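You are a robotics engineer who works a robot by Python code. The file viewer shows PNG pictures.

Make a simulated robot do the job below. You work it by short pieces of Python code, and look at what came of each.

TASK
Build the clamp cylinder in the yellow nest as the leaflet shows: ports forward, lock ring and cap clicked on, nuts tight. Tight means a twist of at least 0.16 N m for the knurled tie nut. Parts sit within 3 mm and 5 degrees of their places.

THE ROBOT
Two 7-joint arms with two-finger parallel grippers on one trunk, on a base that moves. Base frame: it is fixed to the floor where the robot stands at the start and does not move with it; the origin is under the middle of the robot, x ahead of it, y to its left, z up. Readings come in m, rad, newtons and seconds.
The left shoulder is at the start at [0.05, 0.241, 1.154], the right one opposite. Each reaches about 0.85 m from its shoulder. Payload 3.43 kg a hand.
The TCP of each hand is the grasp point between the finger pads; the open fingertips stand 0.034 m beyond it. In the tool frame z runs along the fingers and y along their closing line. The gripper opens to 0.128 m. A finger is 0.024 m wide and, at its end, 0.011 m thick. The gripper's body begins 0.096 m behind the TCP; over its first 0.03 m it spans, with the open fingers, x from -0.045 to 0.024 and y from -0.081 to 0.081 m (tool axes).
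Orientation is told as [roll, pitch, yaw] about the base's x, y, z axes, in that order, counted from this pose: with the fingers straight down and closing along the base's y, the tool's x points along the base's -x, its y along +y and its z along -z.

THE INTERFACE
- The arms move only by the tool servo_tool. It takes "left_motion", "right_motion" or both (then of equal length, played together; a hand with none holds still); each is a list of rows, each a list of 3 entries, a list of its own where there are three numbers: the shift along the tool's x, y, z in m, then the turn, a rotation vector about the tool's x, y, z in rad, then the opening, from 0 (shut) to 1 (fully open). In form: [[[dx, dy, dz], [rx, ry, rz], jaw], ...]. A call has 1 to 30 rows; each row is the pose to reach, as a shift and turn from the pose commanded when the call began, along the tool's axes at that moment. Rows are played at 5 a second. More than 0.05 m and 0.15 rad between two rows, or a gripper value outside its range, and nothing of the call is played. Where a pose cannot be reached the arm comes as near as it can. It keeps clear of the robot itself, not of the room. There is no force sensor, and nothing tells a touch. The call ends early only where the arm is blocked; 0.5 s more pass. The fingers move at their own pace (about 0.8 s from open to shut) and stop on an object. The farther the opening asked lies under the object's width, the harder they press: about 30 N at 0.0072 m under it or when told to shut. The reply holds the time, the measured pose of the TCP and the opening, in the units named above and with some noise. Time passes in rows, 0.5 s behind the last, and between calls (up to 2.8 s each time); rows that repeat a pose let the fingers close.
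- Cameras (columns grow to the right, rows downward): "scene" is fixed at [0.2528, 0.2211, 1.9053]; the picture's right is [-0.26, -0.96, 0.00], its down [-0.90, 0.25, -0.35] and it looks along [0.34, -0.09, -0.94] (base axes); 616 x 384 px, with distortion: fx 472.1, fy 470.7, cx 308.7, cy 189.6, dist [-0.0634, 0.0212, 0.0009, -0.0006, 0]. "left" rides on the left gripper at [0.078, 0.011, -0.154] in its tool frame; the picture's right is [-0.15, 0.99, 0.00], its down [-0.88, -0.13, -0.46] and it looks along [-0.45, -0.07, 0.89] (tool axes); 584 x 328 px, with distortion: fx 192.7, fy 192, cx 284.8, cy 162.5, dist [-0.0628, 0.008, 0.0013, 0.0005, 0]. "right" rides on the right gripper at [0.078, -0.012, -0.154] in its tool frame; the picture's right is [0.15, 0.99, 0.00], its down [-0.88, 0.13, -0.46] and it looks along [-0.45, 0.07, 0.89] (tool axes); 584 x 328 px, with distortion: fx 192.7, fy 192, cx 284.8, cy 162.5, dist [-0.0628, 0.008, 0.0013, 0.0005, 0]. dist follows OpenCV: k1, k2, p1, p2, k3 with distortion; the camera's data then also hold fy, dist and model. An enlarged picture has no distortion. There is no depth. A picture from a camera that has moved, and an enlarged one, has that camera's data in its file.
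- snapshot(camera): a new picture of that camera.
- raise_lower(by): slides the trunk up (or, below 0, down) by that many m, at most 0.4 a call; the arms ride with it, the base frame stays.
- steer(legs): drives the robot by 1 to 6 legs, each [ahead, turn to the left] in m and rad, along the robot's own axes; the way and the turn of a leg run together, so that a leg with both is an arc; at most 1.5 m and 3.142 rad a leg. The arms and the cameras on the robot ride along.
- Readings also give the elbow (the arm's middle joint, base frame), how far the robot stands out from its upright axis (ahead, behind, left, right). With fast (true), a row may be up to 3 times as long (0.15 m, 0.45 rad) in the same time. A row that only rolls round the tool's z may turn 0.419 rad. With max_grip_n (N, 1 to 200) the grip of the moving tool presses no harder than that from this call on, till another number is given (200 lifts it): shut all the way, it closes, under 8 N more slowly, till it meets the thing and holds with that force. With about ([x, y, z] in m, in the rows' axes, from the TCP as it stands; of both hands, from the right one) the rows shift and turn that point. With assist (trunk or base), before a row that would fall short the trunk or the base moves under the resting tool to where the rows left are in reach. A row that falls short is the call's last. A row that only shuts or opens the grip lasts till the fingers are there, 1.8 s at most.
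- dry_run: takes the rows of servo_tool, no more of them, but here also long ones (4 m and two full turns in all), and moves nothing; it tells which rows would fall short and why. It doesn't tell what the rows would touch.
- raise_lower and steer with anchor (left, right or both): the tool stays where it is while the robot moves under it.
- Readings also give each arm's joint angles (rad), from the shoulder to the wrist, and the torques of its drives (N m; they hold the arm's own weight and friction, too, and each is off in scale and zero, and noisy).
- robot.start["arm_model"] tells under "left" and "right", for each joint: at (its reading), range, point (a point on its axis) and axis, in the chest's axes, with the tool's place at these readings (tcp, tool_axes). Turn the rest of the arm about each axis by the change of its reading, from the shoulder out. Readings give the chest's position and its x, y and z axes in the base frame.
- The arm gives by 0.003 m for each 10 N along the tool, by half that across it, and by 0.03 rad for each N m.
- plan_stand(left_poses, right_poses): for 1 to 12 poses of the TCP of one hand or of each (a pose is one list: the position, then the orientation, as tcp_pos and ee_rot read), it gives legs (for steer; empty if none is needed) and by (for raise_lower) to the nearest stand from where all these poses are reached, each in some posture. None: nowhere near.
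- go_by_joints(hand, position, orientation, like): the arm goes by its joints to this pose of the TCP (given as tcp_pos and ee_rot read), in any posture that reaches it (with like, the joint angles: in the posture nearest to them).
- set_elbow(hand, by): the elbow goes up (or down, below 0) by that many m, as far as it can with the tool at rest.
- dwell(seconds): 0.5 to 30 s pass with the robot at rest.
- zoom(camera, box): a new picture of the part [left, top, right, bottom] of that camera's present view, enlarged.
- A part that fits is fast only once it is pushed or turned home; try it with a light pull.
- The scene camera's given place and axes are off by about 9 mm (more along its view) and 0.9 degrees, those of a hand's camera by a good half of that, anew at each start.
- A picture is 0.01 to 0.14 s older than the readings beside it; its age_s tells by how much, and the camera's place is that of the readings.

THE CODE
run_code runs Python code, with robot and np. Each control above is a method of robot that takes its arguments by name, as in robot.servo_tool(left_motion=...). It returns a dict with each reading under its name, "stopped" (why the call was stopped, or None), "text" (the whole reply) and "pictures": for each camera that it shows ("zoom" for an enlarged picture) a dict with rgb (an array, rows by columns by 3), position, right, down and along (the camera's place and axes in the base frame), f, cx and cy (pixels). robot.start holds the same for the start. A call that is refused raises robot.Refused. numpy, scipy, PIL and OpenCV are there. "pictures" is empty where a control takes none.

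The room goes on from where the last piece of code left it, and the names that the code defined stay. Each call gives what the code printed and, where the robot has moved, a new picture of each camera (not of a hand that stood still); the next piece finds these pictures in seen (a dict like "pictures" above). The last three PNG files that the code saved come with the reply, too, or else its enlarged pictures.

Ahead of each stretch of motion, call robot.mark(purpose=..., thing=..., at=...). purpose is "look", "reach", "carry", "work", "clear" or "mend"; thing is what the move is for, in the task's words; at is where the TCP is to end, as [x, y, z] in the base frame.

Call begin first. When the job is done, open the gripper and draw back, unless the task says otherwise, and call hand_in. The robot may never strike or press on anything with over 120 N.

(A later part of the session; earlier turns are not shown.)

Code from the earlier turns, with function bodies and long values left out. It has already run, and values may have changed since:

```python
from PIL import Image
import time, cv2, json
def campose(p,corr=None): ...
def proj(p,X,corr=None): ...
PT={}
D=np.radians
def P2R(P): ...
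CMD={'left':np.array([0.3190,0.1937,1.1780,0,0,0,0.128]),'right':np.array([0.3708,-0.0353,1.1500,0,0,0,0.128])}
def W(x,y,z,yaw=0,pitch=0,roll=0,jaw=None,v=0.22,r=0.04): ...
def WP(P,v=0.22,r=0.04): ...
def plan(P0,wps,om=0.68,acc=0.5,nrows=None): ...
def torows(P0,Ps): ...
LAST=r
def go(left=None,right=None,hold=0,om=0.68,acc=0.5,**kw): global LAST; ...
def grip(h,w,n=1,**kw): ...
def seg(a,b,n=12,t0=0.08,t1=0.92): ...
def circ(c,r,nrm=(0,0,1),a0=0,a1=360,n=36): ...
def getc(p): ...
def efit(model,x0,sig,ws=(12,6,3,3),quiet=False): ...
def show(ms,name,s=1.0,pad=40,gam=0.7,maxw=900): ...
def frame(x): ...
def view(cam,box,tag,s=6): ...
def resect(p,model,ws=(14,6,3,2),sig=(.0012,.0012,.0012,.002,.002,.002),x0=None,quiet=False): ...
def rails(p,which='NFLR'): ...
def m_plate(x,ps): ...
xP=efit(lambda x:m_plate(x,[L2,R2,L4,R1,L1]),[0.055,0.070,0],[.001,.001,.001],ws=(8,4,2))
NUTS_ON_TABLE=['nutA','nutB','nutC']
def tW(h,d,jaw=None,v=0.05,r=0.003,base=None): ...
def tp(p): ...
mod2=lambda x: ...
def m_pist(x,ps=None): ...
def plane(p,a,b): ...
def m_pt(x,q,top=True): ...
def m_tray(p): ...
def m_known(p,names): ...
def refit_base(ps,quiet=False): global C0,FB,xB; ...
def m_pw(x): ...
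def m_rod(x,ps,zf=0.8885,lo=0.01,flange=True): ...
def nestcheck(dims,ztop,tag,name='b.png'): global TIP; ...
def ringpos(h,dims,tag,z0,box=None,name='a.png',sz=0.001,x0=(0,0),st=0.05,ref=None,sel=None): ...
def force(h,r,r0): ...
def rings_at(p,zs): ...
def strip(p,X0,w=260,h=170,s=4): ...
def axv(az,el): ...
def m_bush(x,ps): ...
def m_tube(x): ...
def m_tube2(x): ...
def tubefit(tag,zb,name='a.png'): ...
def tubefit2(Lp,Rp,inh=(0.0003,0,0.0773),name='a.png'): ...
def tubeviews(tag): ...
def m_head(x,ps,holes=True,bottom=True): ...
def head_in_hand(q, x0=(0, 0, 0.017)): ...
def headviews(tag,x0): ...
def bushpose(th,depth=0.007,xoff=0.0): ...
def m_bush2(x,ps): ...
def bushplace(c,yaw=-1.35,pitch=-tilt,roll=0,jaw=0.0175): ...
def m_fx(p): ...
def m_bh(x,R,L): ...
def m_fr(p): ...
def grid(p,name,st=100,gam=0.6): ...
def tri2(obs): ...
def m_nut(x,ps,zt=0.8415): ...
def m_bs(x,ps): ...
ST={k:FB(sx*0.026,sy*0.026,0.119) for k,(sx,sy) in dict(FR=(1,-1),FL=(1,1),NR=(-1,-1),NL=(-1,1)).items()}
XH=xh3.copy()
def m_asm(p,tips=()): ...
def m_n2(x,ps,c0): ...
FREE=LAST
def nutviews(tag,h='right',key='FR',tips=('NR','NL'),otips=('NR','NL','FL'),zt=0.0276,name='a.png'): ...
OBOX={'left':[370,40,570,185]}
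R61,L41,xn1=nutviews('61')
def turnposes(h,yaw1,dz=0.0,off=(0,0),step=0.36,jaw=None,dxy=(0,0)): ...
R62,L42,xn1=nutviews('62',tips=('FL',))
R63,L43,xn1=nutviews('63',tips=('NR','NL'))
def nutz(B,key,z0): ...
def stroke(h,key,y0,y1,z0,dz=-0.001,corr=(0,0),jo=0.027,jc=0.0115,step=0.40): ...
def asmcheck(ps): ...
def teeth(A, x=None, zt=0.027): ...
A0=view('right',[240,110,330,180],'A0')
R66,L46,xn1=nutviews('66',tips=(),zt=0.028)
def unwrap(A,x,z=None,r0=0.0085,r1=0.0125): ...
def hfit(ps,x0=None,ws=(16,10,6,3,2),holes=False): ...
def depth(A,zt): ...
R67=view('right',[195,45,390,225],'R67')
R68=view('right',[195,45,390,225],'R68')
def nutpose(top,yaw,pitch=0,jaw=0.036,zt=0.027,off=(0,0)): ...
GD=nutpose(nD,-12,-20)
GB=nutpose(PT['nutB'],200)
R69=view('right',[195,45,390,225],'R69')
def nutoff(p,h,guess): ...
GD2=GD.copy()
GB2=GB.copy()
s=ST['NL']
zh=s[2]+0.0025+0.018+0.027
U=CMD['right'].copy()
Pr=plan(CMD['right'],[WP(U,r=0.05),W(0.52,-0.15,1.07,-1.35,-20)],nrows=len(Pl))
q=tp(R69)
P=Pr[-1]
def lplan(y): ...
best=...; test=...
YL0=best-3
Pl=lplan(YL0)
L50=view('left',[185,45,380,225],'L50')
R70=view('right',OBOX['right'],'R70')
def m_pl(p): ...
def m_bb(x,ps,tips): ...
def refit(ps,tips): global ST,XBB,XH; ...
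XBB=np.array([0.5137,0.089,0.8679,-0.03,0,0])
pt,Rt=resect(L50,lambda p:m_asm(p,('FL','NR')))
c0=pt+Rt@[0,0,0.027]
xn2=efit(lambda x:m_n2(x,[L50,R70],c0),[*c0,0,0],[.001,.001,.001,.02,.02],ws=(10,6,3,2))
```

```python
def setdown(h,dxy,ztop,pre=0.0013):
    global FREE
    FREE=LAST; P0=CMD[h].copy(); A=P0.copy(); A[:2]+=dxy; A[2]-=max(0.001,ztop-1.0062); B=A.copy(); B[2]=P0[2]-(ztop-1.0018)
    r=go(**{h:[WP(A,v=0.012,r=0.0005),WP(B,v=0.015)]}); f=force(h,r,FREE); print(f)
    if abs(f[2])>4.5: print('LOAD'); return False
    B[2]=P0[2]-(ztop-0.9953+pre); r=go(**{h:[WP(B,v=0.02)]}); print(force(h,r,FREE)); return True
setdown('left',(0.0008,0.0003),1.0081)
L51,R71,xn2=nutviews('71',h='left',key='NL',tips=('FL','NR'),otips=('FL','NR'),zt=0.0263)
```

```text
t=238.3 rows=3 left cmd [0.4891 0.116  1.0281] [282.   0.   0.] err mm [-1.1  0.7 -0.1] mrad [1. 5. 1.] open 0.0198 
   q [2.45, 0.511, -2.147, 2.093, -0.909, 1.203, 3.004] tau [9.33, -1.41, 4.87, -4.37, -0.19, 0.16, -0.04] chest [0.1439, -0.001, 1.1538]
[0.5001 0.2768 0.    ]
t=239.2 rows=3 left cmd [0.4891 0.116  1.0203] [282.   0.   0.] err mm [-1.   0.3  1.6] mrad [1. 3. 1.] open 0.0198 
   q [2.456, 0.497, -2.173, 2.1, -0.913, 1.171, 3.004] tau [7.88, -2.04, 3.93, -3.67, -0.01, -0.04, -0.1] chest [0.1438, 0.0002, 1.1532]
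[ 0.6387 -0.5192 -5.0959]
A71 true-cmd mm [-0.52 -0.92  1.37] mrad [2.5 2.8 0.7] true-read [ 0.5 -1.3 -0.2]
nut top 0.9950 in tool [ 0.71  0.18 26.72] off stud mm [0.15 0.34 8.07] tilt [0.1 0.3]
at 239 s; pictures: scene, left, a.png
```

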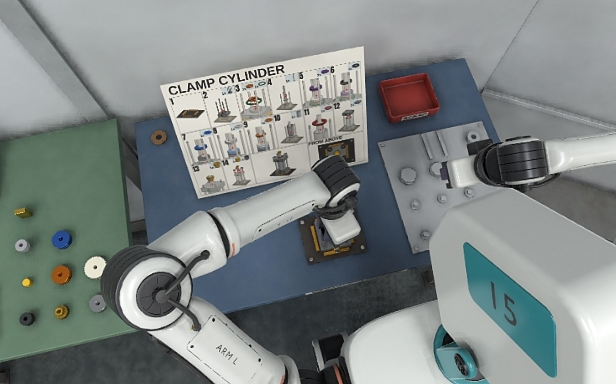

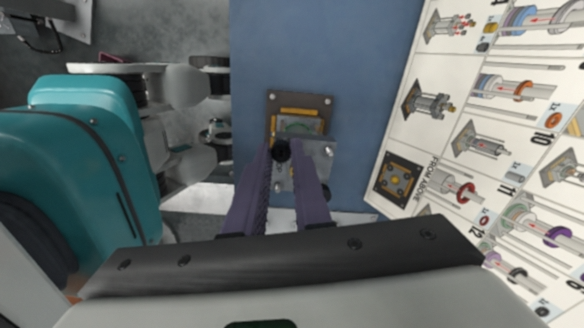

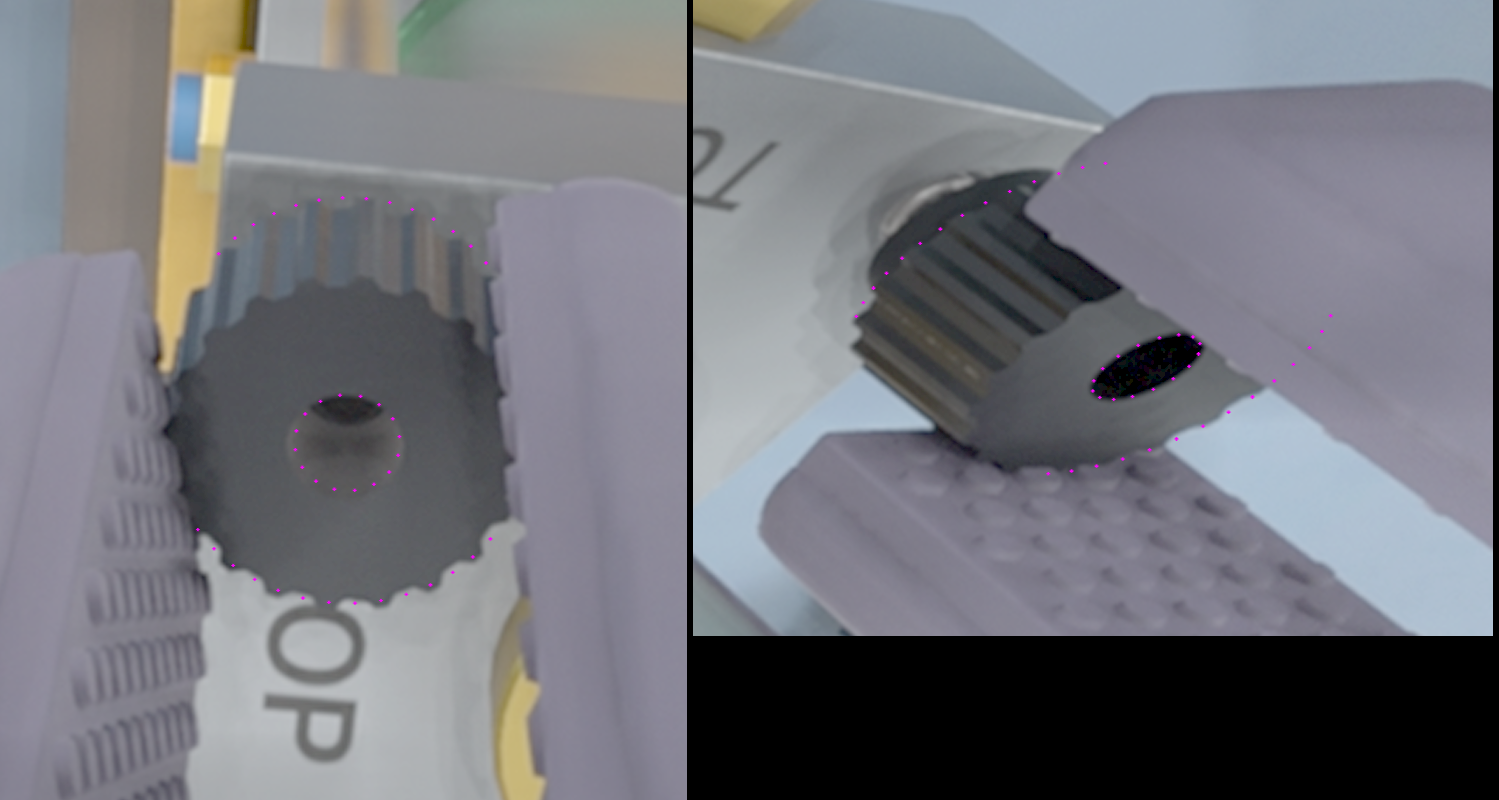

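```python
s=ST['NL']
robot.mark(purpose='work',thing='knurled tie nut',at=[float(s[0]),float(s[1]),1.018])
r=go(left=turnposes('left',-76,dz=-0.001,off=(0.0005,0.0),step=0.4,dxy=(-0.0003,-0.0003)))
A,B,x=nutviews('72',h='left',key='NL',tips=('FL','NR'),otips=('FL','NR'),zt=0.0266,name=None)
if x[2]<0.9948:
    r=stroke('left','NL',278,-76,1.0195,corr=(0.0004,0.0003))
    L52,R72,xn2=nutviews('73',h='left',key='NL',tips=('FL','NR'),otips=('FL','NR'),zt=0.026)
```

```text
t=242.9 rows=17 left cmd [0.4889 0.1157 1.0193] [-76.   0.   0.] err mm [-0.6  0.1  2.1] mrad [-4.  1. -2.] open 0.0198 
   q [1.77, 0.639, -1.429, 2.107, -1.297, 1.709, -2.971] tau [9.63, -1.61, 5.38, -2.22, 0.08, 0.13, -0.04] chest [0.1441, 0.0007, 1.1555]
A72 true-cmd mm [-0.11 -0.29  1.34] mrad [-0.5  1.  -0.9] true-read [ 0.4 -0.4 -0.7]
nut top 0.9940 in tool [ 0.44  0.03 26.68] off stud mm [0.21 0.3  7.08] tilt [-0.4  0.3]
t=247.9 rows=19 left cmd [0.4888 0.1158 1.0195] [278.   0.   0.] err mm [ 1.1 -0.7 -1. ] mrad [ 0. -3.  2.] open 0.0198 
   q [2.433, 0.504, -2.152, 2.108, -0.942, 1.176, 2.962] tau [9.55, -0.54, 4.94, -4.51, -0.23, -0.03, -0.08] chest [0.1439, 0.001, 1.1545]
t=251.8 rows=17 left cmd [0.4888 0.1158 1.0185] [-76.   0.   0.] err mm [-1.2 -2.5 -0.1] mrad [-1.  1. -5.] open 0.0198 
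   q [1.754, 0.637, -1.417, 2.11, -1.307, 1.714, -2.969] tau [10.79, -0.09, 6.26, -2.14, -0.26, 0.66, -0.11] chest [0.1439, 0.0007, 1.155]
A73 true-cmd mm [-0.06 -1.85 -0.48] mrad [-0.3  1.6 -5.9] true-read [ 1.2  0.6 -0.4]
nut top 0.9916 in tool [ 0.95  0.34 26.41] off stud mm [ 0.4  -0.55  4.72] tilt [-0.2 -0.3]
at 252 s; pictures: scene, left, a.png
```

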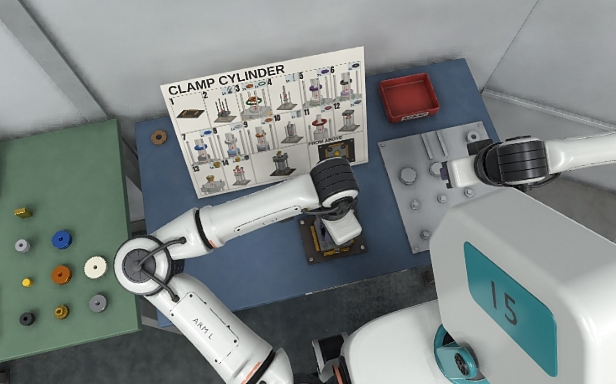

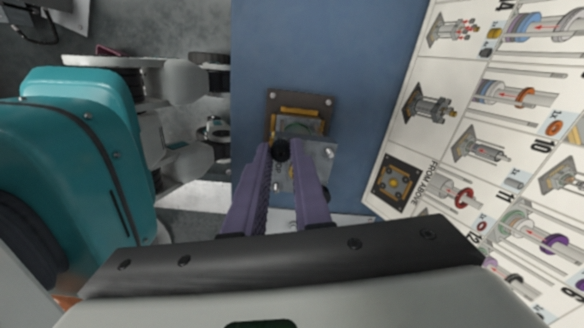

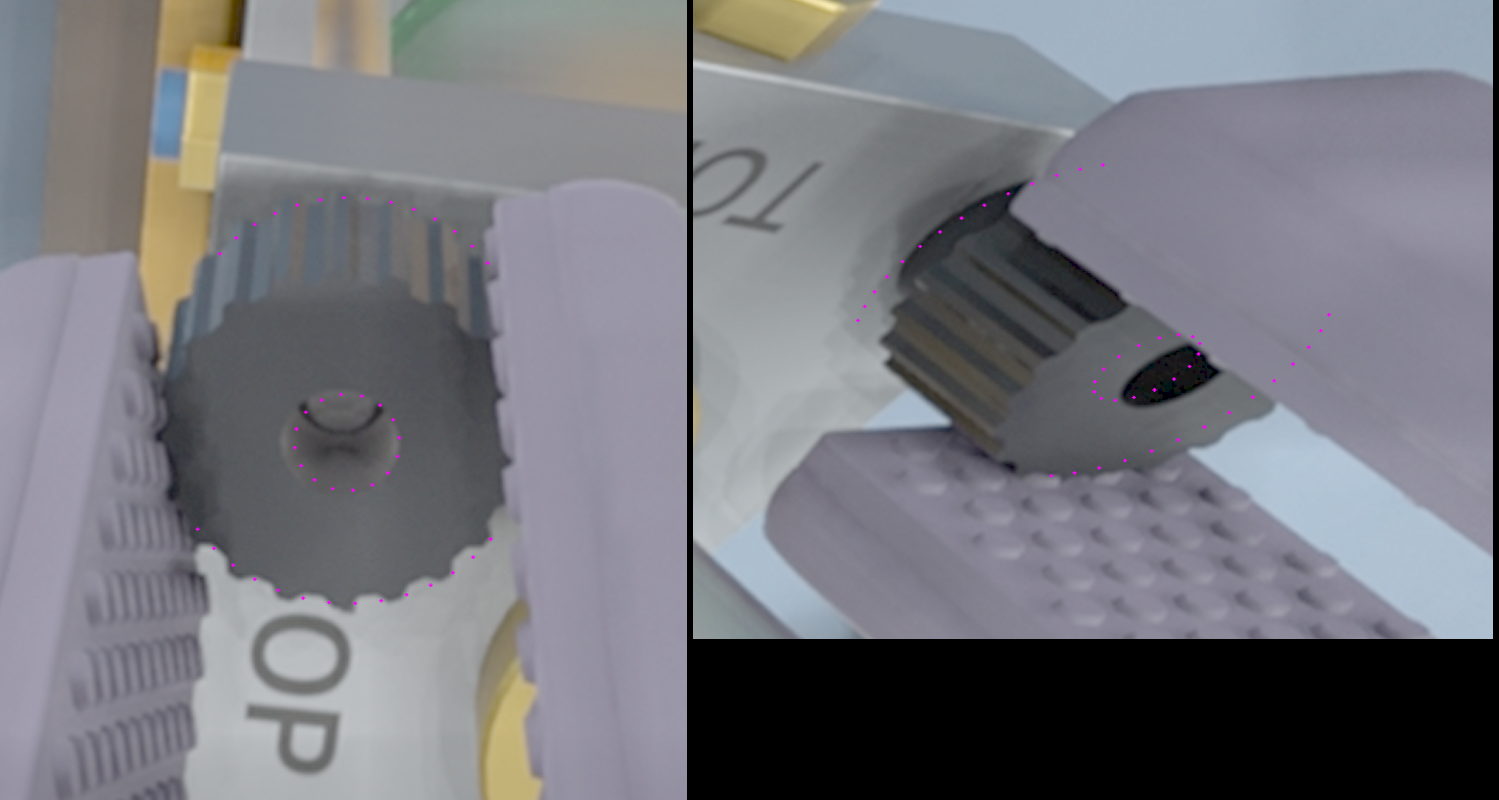

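```python
def tipdepth(A,zt=0.027,d0=0.005):
    mod,x=depth(A,zt); y=efit(mod,[x[0],x[1],d0],[.0005,.0005,.001],ws=(4,2),quiet=True); return round(1e3*y[2],2)
print(tipdepth(L51,d0=0.0085),tipdepth(L52,0.025,0.0065))
for i in range(2): r=stroke('left','NL',278,-76,1.0195,corr=(0.0004,0.0006))
L53=view('left',[185,45,380,225],'L53'); R73=view('right',OBOX['right'],'R73')
for p in(L53,R73): resect(p,m_pl)
x=hfit([L53,R73]); print(tipdepth(L53,0.027,0.0045))
show(m_head(x,[L53,R73],holes=False),'b.png',s=2,pad=60)
```

```text
8.13 6.89
t=257.1 rows=19 left cmd [0.4888 0.1161 1.0195] [278.   0.   0.] err mm [-0.2  0.6 -0.6] mrad [2. 0. 4.] open 0.0198 
   q [2.426, 0.513, -2.147, 2.108, -0.948, 1.187, 2.965] tau [9.44, -1.61, 5.16, -5.14, -0.41, -0.22, -0.03] chest [0.1438, 0.0011, 1.155]
t=260.9 rows=17 left cmd [0.4888 0.1161 1.0185] [-76.   0.   0.] err mm [ 0.3  1.4 -0.3] mrad [ 2.  3. -1.] open 0.0197 
   q [1.775, 0.637, -1.428, 2.105, -1.292, 1.714, -2.972] tau [10.22, -2.01, 5.55, -1.85, -0.18, -0.5, 0.02] chest [0.1433, 0.0001, 1.1518]
t=266.1 rows=19 left cmd [0.4888 0.1161 1.0195] [278.   0.   0.] err mm [ 0.7  0.7 -0.8] mrad [-2. -1.  4.] open 0.0196 
   q [2.416, 0.524, -2.135, 2.112, -0.958, 1.19, 2.972] tau [9.43, -0.93, 4.67, -3.98, -0.23, 0.0, -0.05] chest [0.1442, -0.0004, 1.1542]
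t=270.5 rows=17 left cmd [0.4888 0.1161 1.0185] [-76.   0.   0.] err mm [-0.4 -0.6 -1.2] mrad [-1.  1. -3.] open 0.0196 
   q [1.758, 0.641, -1.424, 2.11, -1.304, 1.71, -2.971] tau [13.47, -1.04, 8.03, -2.65, 0.04, 0.26, 0.05] chest [0.1446, 0.0001, 1.1548]
L53 true-cmd mm [ 0.33 -0.3  -1.09] mrad [-2.3  2.  -3. ] true-read [0.7 0.3 0.1]
R73 true-cmd mm [ 0.05 -0.18  0.29] mrad [ 1.3  1.6 -2. ] true-read [-0.2 -0.5 -0.8]
fit [ 0.5137  0.0896  0.9717 -0.0427 -0.0027 -0.0042  0.0197  0.0037  0.0104] 
  sd [0.0001 0.0001 0.0001 0.0024 0.0034 0.0041 0.     0.0001 0.0001] med res px 0.26 used 81/142
head moved mm [ 0.33  0.46 -0.26] yaw,roll,pitch deg [-0.43 -0.18  0.12]
4.4
at 271 s; pictures: scene, b.png
```

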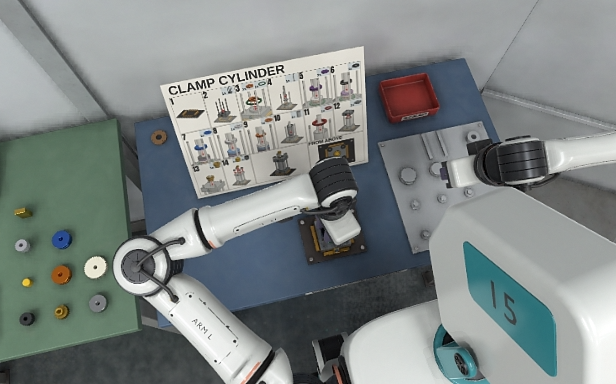

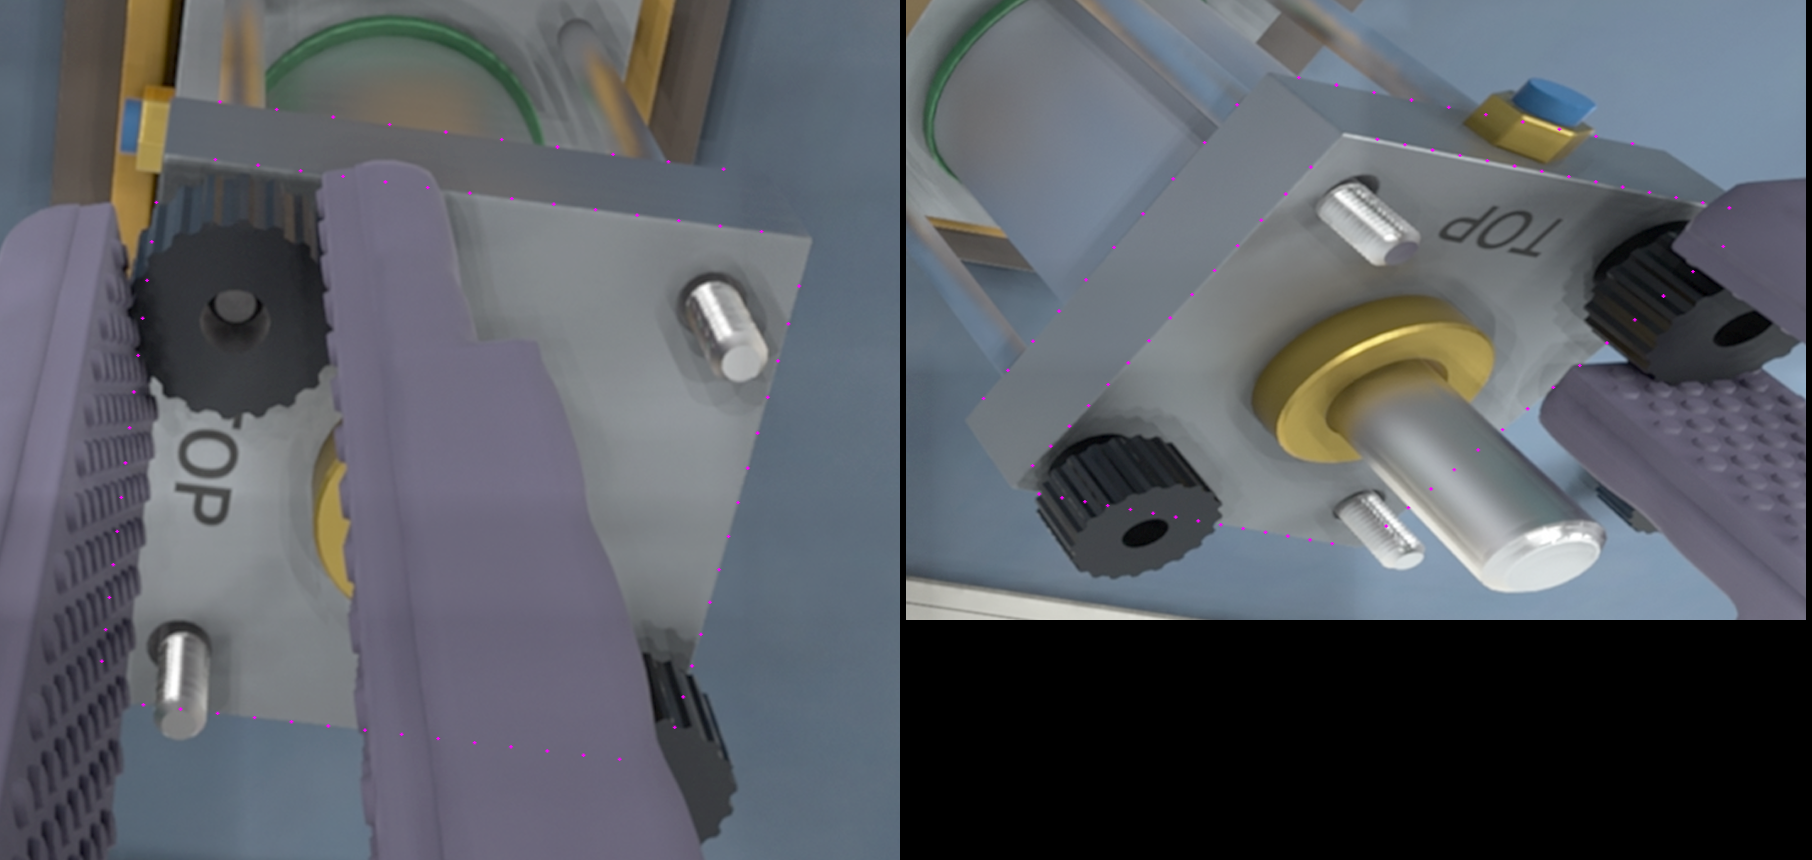

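```python
def phase(A,zt=0.0275):
    q=tp(A); c=getc(q)
    mod=lambda x:[(q,circ([x[0],x[1],x[2]],0.0105,a0=120,a1=240,n=30)),(q,circ([x[0],x[1],x[2]+0.013],0.0105,a0=-50,a1=50,n=20)),(q,circ(x[:3],0.0033,a0=70,a1=290,n=16))]
    x=efit(mod,[0,0,zt],[.001,.001,.0007],ws=(10,6,3),quiet=True)
    an=D(np.arange(128,232,0.5)); rr=np.linspace(0.0092,0.0118,27)
    Y=np.stack([x[0]+rr[:,None]*np.cos(an),x[1]+rr[:,None]*np.sin(an),np.full((27,len(an)),x[2])],-1).reshape(-1,3)
    uv=proj(q,Y,c).astype(np.float32).reshape(27,len(an),2); im=cv2.remap(q['rgb'],uv[...,0],uv[...,1],cv2.INTER_LINEAR).astype(float)
    a=im[:3].mean(0); b=im[-3:].mean(0); d=b-a; w=(d*d).sum(1); fr=np.clip(((im-a)*d).sum(2)/np.maximum(w,1),0,1).mean(0)
    w=np.minimum(np.sqrt(w),30); M=np.stack([np.ones_like(an),an,an**2,np.cos(20*an),np.sin(20*an)],1); k=np.linalg.lstsq(M*w[:,None],fr*w,rcond=None)[0]
    return round(float(np.degrees(np.arctan2(k[4],k[3]))/20%18),1),round(float(np.hypot(k[3],k[4])),2),np.round(1e3*x,1)
for A in(R61,R62,R63,A0,R66,R67,R68): print(A['tag'],phase(A))
HB_={'left':[235,110,325,190],'right':[240,108,330,185]}
stroke('left','NL',278,None,1.0187,corr=(0.0003,0.0004))
A=view('left',HB_['left'],'t'); print('start',phase(A),LAST['left_joint torques'][-1])
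TL=[A]
for y in(233,188):
    r=go(left=turnposes('left',y,dz=-0.0001,step=0.25)); A=view('left',HB_['left'],'t'); TL.append(A); print(y,'tau7',r['left_joint torques'][-1],phase(A),tipdepth(A,0.027,0.004))
    if abs(r['left_joint torques'][-1]+0.04)>0.14: break
Image.fromarray(np.hstack([(255*(a['rgb'][:470,:540]/255.)**0.5).astype(np.uint8) for a in TL])).save('a.png')
```

```text
A61 (7.0, 0.14, array([ 0.6,  0.1, 27.6]))
A62 (5.9, 0.15, array([ 0.6,  0. , 27.6]))
A63 (4.9, 0.14, array([ 0.6, -0. , 27.6]))
A0 (15.6, 0.14, array([ 0.8,  0. , 27.7]))
A66 (7.9, 0.13, array([ 1.1, -0.1, 27.8]))
R67 (8.4, 0.14, array([ 1.1,  0.2, 27.9]))
R68 (6.3, 0.14, array([ 1.2, -0.2, 27.7]))
t=276.3 rows=19 left cmd [0.4887 0.1159 1.0187] [278.   0.   0.] err mm [-0.9  0.8  3.2] mrad [-3. -3.  3.] open 0.0196 
   q [2.417, 0.524, -2.129, 2.11, -0.955, 1.199, 2.972] tau [8.11, -2.33, 4.15, -3.8, -0.02, -0.06, -0.09] chest [0.1443, 0.0001, 1.1544]
start (15.9, 0.12, array([ 1.3, -0. , 27.8])) -0.09
t=277.7 rows=5 left cmd [0.4887 0.1159 1.0186] [233.   0.   0.] err mm [-0.8  0.7  3.2] mrad [ 1. -3. 11.] open 0.0196 
   q [2.297, 0.576, -1.995, 2.11, -1.044, 1.3, 2.265] tau [8.12, -1.7, 4.93, -2.61, -0.03, -0.43, -0.28] chest [0.1442, 0.0003, 1.1544]
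233 tau7 -0.28 (16.4, 0.15, array([ 1.1,  0.1, 27.8])) 4.06
at 278 s; pictures: scene, left, a.png
```

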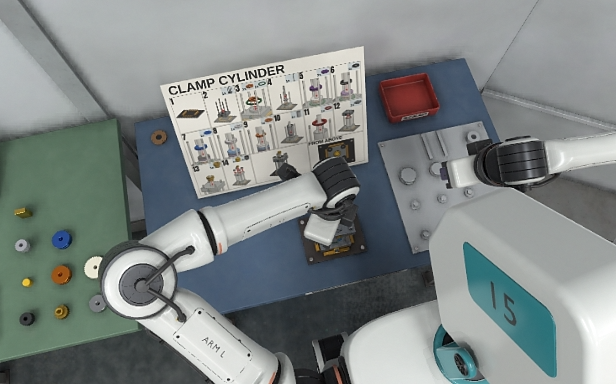

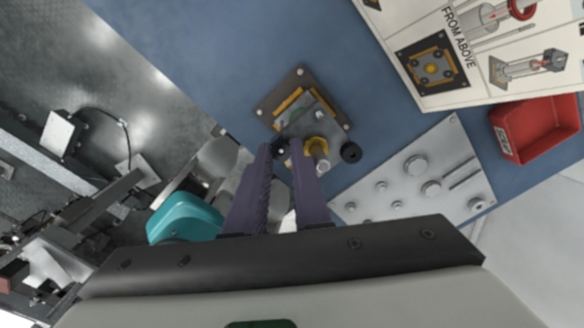

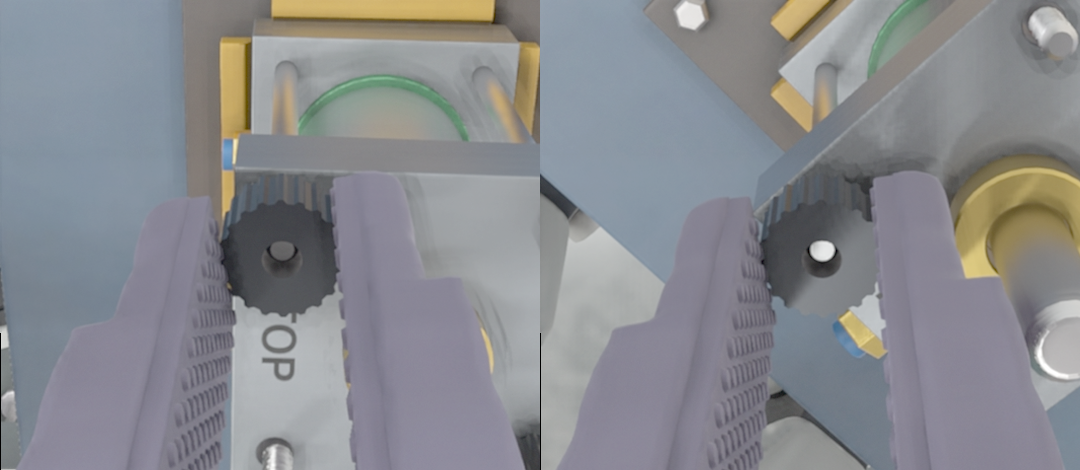

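```python
r=go(left=turnposes('left',224,dz=0.0005,step=0.1)); A=view('left',HB_['left'],'t'); TL.append(A); print('tau7',r['left_joint torques'][-1],phase(A),tipdepth(A,0.027,0.004))
sn=robot.snapshot(camera='left'); print(sn['text'][:600])
L54=view('left',[185,45,380,225],'L54'); R74=view('right',OBOX['right'],'R74')
for p in(L54,R74): resect(p,m_pl)
x=hfit([L54,R74])
xb5=efit(lambda x:m_bb(x,[L54,R74],[('FL',),('NR','FL')]),XBB,[.001,.001,.0005,.02,.005,.005],ws=(10,6,3,2)); print(np.degrees(xb5[3:]))
show(m_head(x,[L54,R74],holes=False)+m_bb(xb5,[L54,R74],[('FL',),('NR','FL')]),'b.png',s=1.7,pad=60)
```

```text
t=278.5 rows=3 left cmd [0.4887 0.1159 1.0191] [224.   0.   0.] err mm [-1.   0.4  2.6] mrad [ 4. -4. 10.] open 0.0197 
   q [2.272, 0.581, -1.969, 2.11, -1.059, 1.321, 2.119] tau [8.07, -2.11, 5.08, -2.15, 0.25, -0.4, -0.28] chest [0.1443, 0.0001, 1.1543]
tau7 -0.28 (15.7, 0.15, array([ 1.4,  0.1, 27.8])) 4.03
taken
L54 true-cmd mm [-0.25 -0.08  1.69] mrad [ 3.  -3.7  8.3] true-read [ 0.8 -0.5 -0.9]
R74 true-cmd mm [-0.22 -0.2   0.4 ] mrad [ 1.6  1.5 -2.4] true-read [-0.2 -0.5 -0.9]
fit [ 0.5135  0.0896  0.9717 -0.0404 -0.0027 -0.0062  0.0197  0.0037  0.0104] 
  sd [0.0001 0.0001 0.0001 0.0023 0.0036 0.0038 0.     0.0001 0.0001] med res px 0.25 used 76/142
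head moved mm [ 0.1   0.45 -0.28] yaw,roll,pitch deg [-0.29 -0.18  0.01]
fit [ 0.5139  0.0893  0.8676 -0.0345  0.0004  0.0002] 
  sd [0.0001 0.0001 0.0001 0.0024 0.0013 0.0012] med res px 0.16 used 62/78
[-1.9759  0.025   0.01  ]
at 278 s; pictures: scene, left, b.png
```

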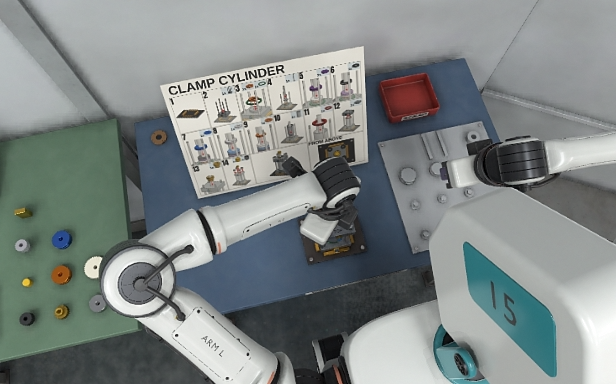

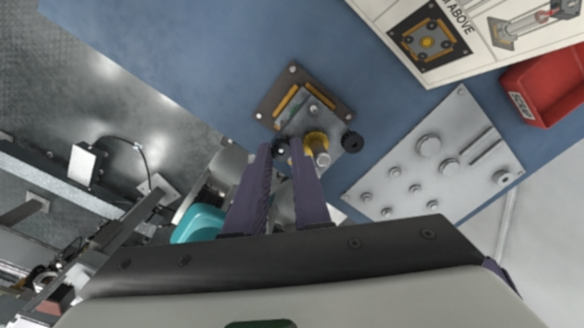

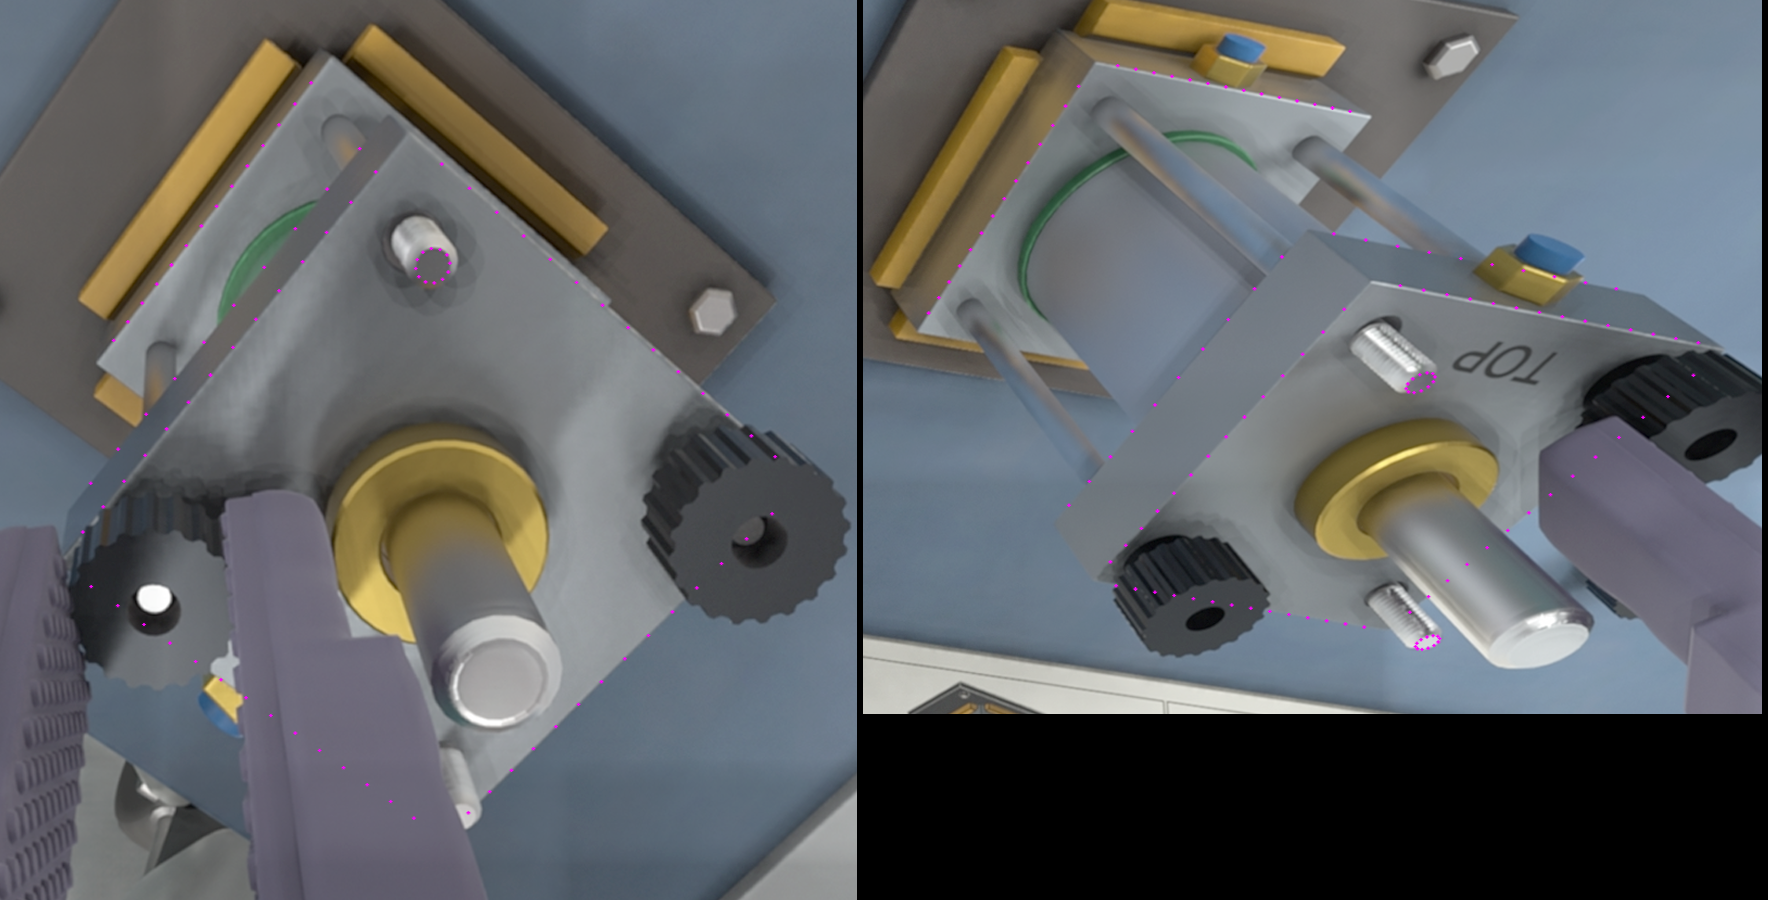

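```python
XH=x.copy(); XBB=xb5.copy(); F=frame(XBB); XBB[2]=0.8679; F=frame(XBB)
ST={k:F(sx*0.026,sy*0.026,0.119) for k,(sx,sy) in dict(FR=(1,-1),FL=(1,1),NR=(-1,-1),NL=(-1,1)).items()}; print(ST)
# the nut in the right hand
A=view('right',HB_['right'],'t'); q=tp(A); ax=np.array([np.sin(D(20)),0,np.cos(D(20))])
def m_nh(x,q,a0=20):
    c=np.array(x[:3]); a=np.array([np.sin(x[3]),0,np.cos(x[3])])
    return [(q,circ(c,0.0032,a,n=16)),(q,circ(c,0.0106,a,120,240,n=16)),(q,circ(c,0.0106,a,-50,50,n=12)),(q,circ(c+a*0.013,0.0106,a,-55,55,n=14))]
xnh=efit(lambda x:m_nh(x,q),[0,0,0.027,D(20)],[.001,.001,.0007,.02],ws=(10,6,3,2)); show(m_nh(xnh,q),'a.png',s=4,gam=0.45)
GA=nutpose(PT['nutA']*[1,1,0]+[0,0,0.859],195); GA[:3]+=[-0.0002,0.0003,-0.0002]; HA=GA.copy(); HA[2]+=0.02; HA2=GA.copy(); HA2[2]+=0.06
P=CMD['left'].copy()
robot.mark(purpose='clear',thing='knurled tie nut',at=[float(P[0]),float(P[1]),1.05])
grip('left',0.027)
robot.mark(purpose='reach',thing='knurled tie nut',at=[float(v) for v in GA[:3]])
Pl=plan(CMD['left'],[W(P[0]-0.0005,P[1]+0.0005,1.055,224,jaw=0.027,v=0.15,r=0.018),W(0.58,0.29,1.04,200,jaw=0.036,r=0.06),WP(HA2,v=0.2,r=0.02),WP(HA,v=0.1,r=0.005),WP(GA,v=0.04)])
print(robot.dry_run(left_motion=torows(CMD['left'],Pl))['text'])
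r=go(left=Pl)
A=view('left',HB_['left'],'t'); print(phase(A)); Image.fromarray(A['rgb']).save('b.png')
```

```text
{'FR': array([0.539 , 0.0624, 0.9869]), 'FL': array([0.5408, 0.1144, 0.9869]), 'NR': array([0.4871, 0.0642, 0.9869]), 'NL': array([0.4889, 0.1161, 0.9869])}
fit [-0.0005 -0.      0.0268  0.3503] 
  sd [0.0003 0.0001 0.0006 0.0127] med res px 0.18 used 24/58
t=279.2 rows=1 left cmd [0.4887 0.1159 1.0191] [224.   0.   0.] err mm [-1.   0.9  0. ] mrad [-3. -4. -3.] open 0.0272 
   q [2.267, 0.588, -1.969, 2.115, -1.063, 1.314, 2.11] tau [9.36, -0.97, 5.41, -3.63, 0.02, 0.04, -0.04] chest [0.1444, 0.0001, 1.1543]
every row is in reach
t=282.4 rows=14 left cmd [0.6032 0.3366 0.8858] [195.   0.   0.] err mm [-0.1 -1.  -1.8] mrad [-3.  2.  3.] open 0.0356 
   q [1.941, 1.019, -2.164, 1.752, -1.422, 1.271, 0.92] tau [11.38, -3.16, 6.44, -1.53, -0.08, -0.06, 0.02] chest [0.144, 0.0014, 1.1542]
(17.5, 0.12, array([-0.1,  0.7, 27.8]))
at 282 s; pictures: scene, left, a.png, b.png
```

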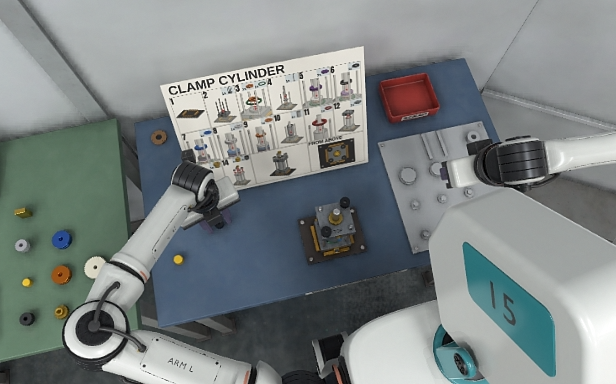

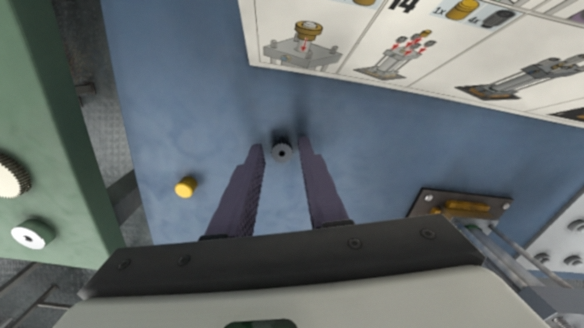

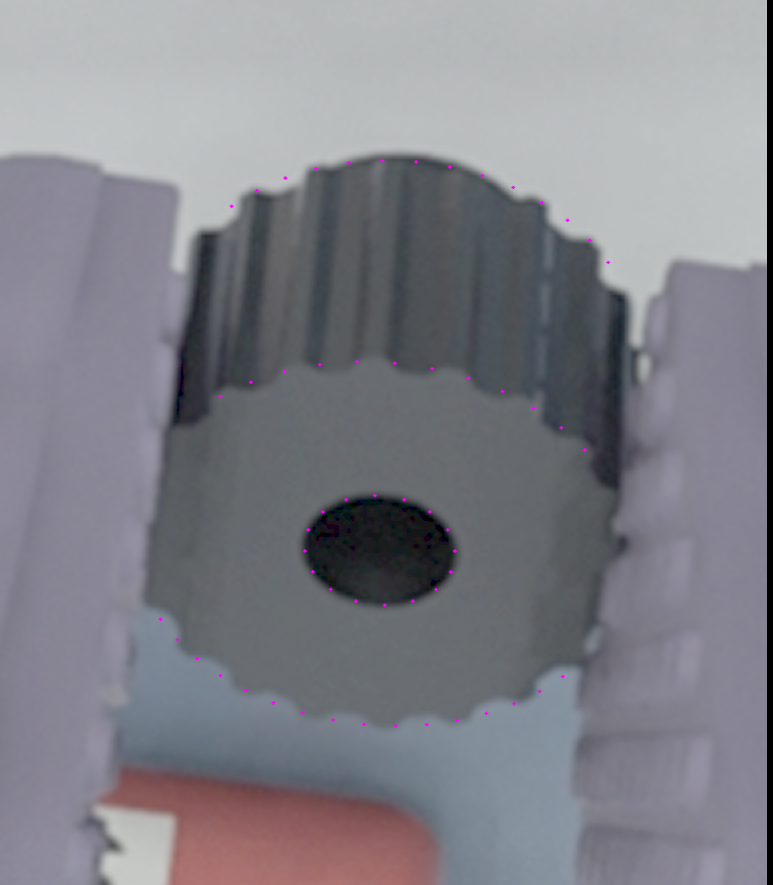

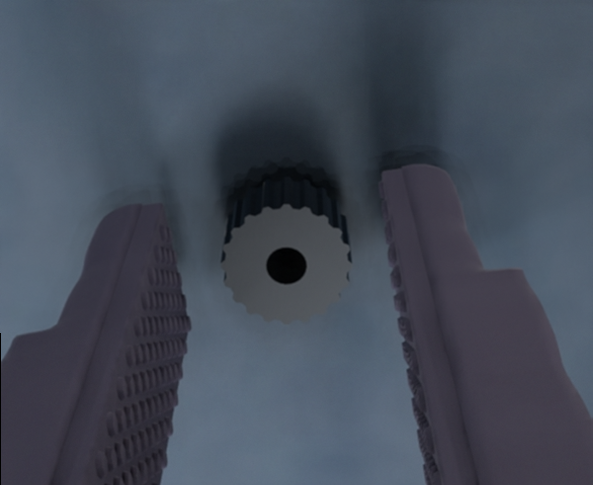

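```python
Lc2=view('left',[160,165,215,210],'Lc2'); resect(Lc2,None,quiet=True)
grip('left',0.0115); NUTS_ON_TABLE.remove('nutA')
s=ST['NR']; NH=(-0.0005,0.0)
T1=nutpose([s[0]+0.0002,s[1],1.0076],60,-20,0.0115,0.0268,NH); T0=T1.copy(); T0[2]+=0.014; T0[3]-=D(2)
robot.mark(purpose='carry',thing='knurled tie nuts',at=[float(T1[0]),float(T1[1]),1.02])
Pr=plan(CMD['right'],[W(0.485,0.0,1.06,42,-20,r=0.04),WP(T0,v=0.15,r=0.008),WP(T1,v=0.04)])
Pl=plan(CMD['left'],[W(0.6,0.338,0.97,193,r=0.04),W(0.51,0.35,1.08,185)],nrows=len(Pr)-2)
print(robot.dry_run(right_motion=torows(CMD['right'],Pr))['text'],robot.dry_run(left_motion=torows(CMD['left'],Pl))['text'])
r=go(right=Pr,left=Pl,hold=1)
OBOX['left']=[375,10,575,160]
R75=view('right',[195,45,390,225],'R75'); L55=view('left',OBOX['left'],'L55')
Image.fromarray(R75['rgb']).save('a.png'); Image.fromarray(L55['rgb']).save('b.png')
```

```text
t=283.2 rows=1 left cmd [0.6032 0.3366 0.8858] [195.   0.   0.] err mm [-0.2 -1.  -2. ] mrad [-2.  0.  3.] open 0.02 
   q [1.941, 1.019, -2.164, 1.754, -1.424, 1.269, 0.92] tau [11.2, -3.93, 6.9, -1.71, 0.01, 0.01, -0.03] chest [0.144, 0.0014, 1.1542]
every row is in reach every row is in reach
t=285.8 rows=12 left cmd [0.51 0.35 1.08] [185.   0.   0.] err mm [-2.  -1.   1.4] mrad [4. 0. 5.] open 0.02 
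   q [2.377, 1.236, -1.962, 1.974, -1.19, 1.819, 0.829] tau [7.37, -7.44, 6.08, -2.72, 0.01, -0.03, -0.05] chest [0.1453, -0.0001, 1.1551]
t=285.8 rows=12 right cmd [0.4824 0.0558 1.0326] [ 60. -20.   0.] err mm [0.1 0.8 0.5] mrad [ 3.  1. -3.] open 0.0191 
   q [1.815, 0.288, -1.449, 2.049, -1.513, 1.372, -2.381] tau [12.91, 0.27, 6.3, -1.47, -0.11, -0.2, -0.01] chest [0.1453, -0.0001, 1.1551]
at 286 s; pictures: scene, right, left, a.png, b.png
```

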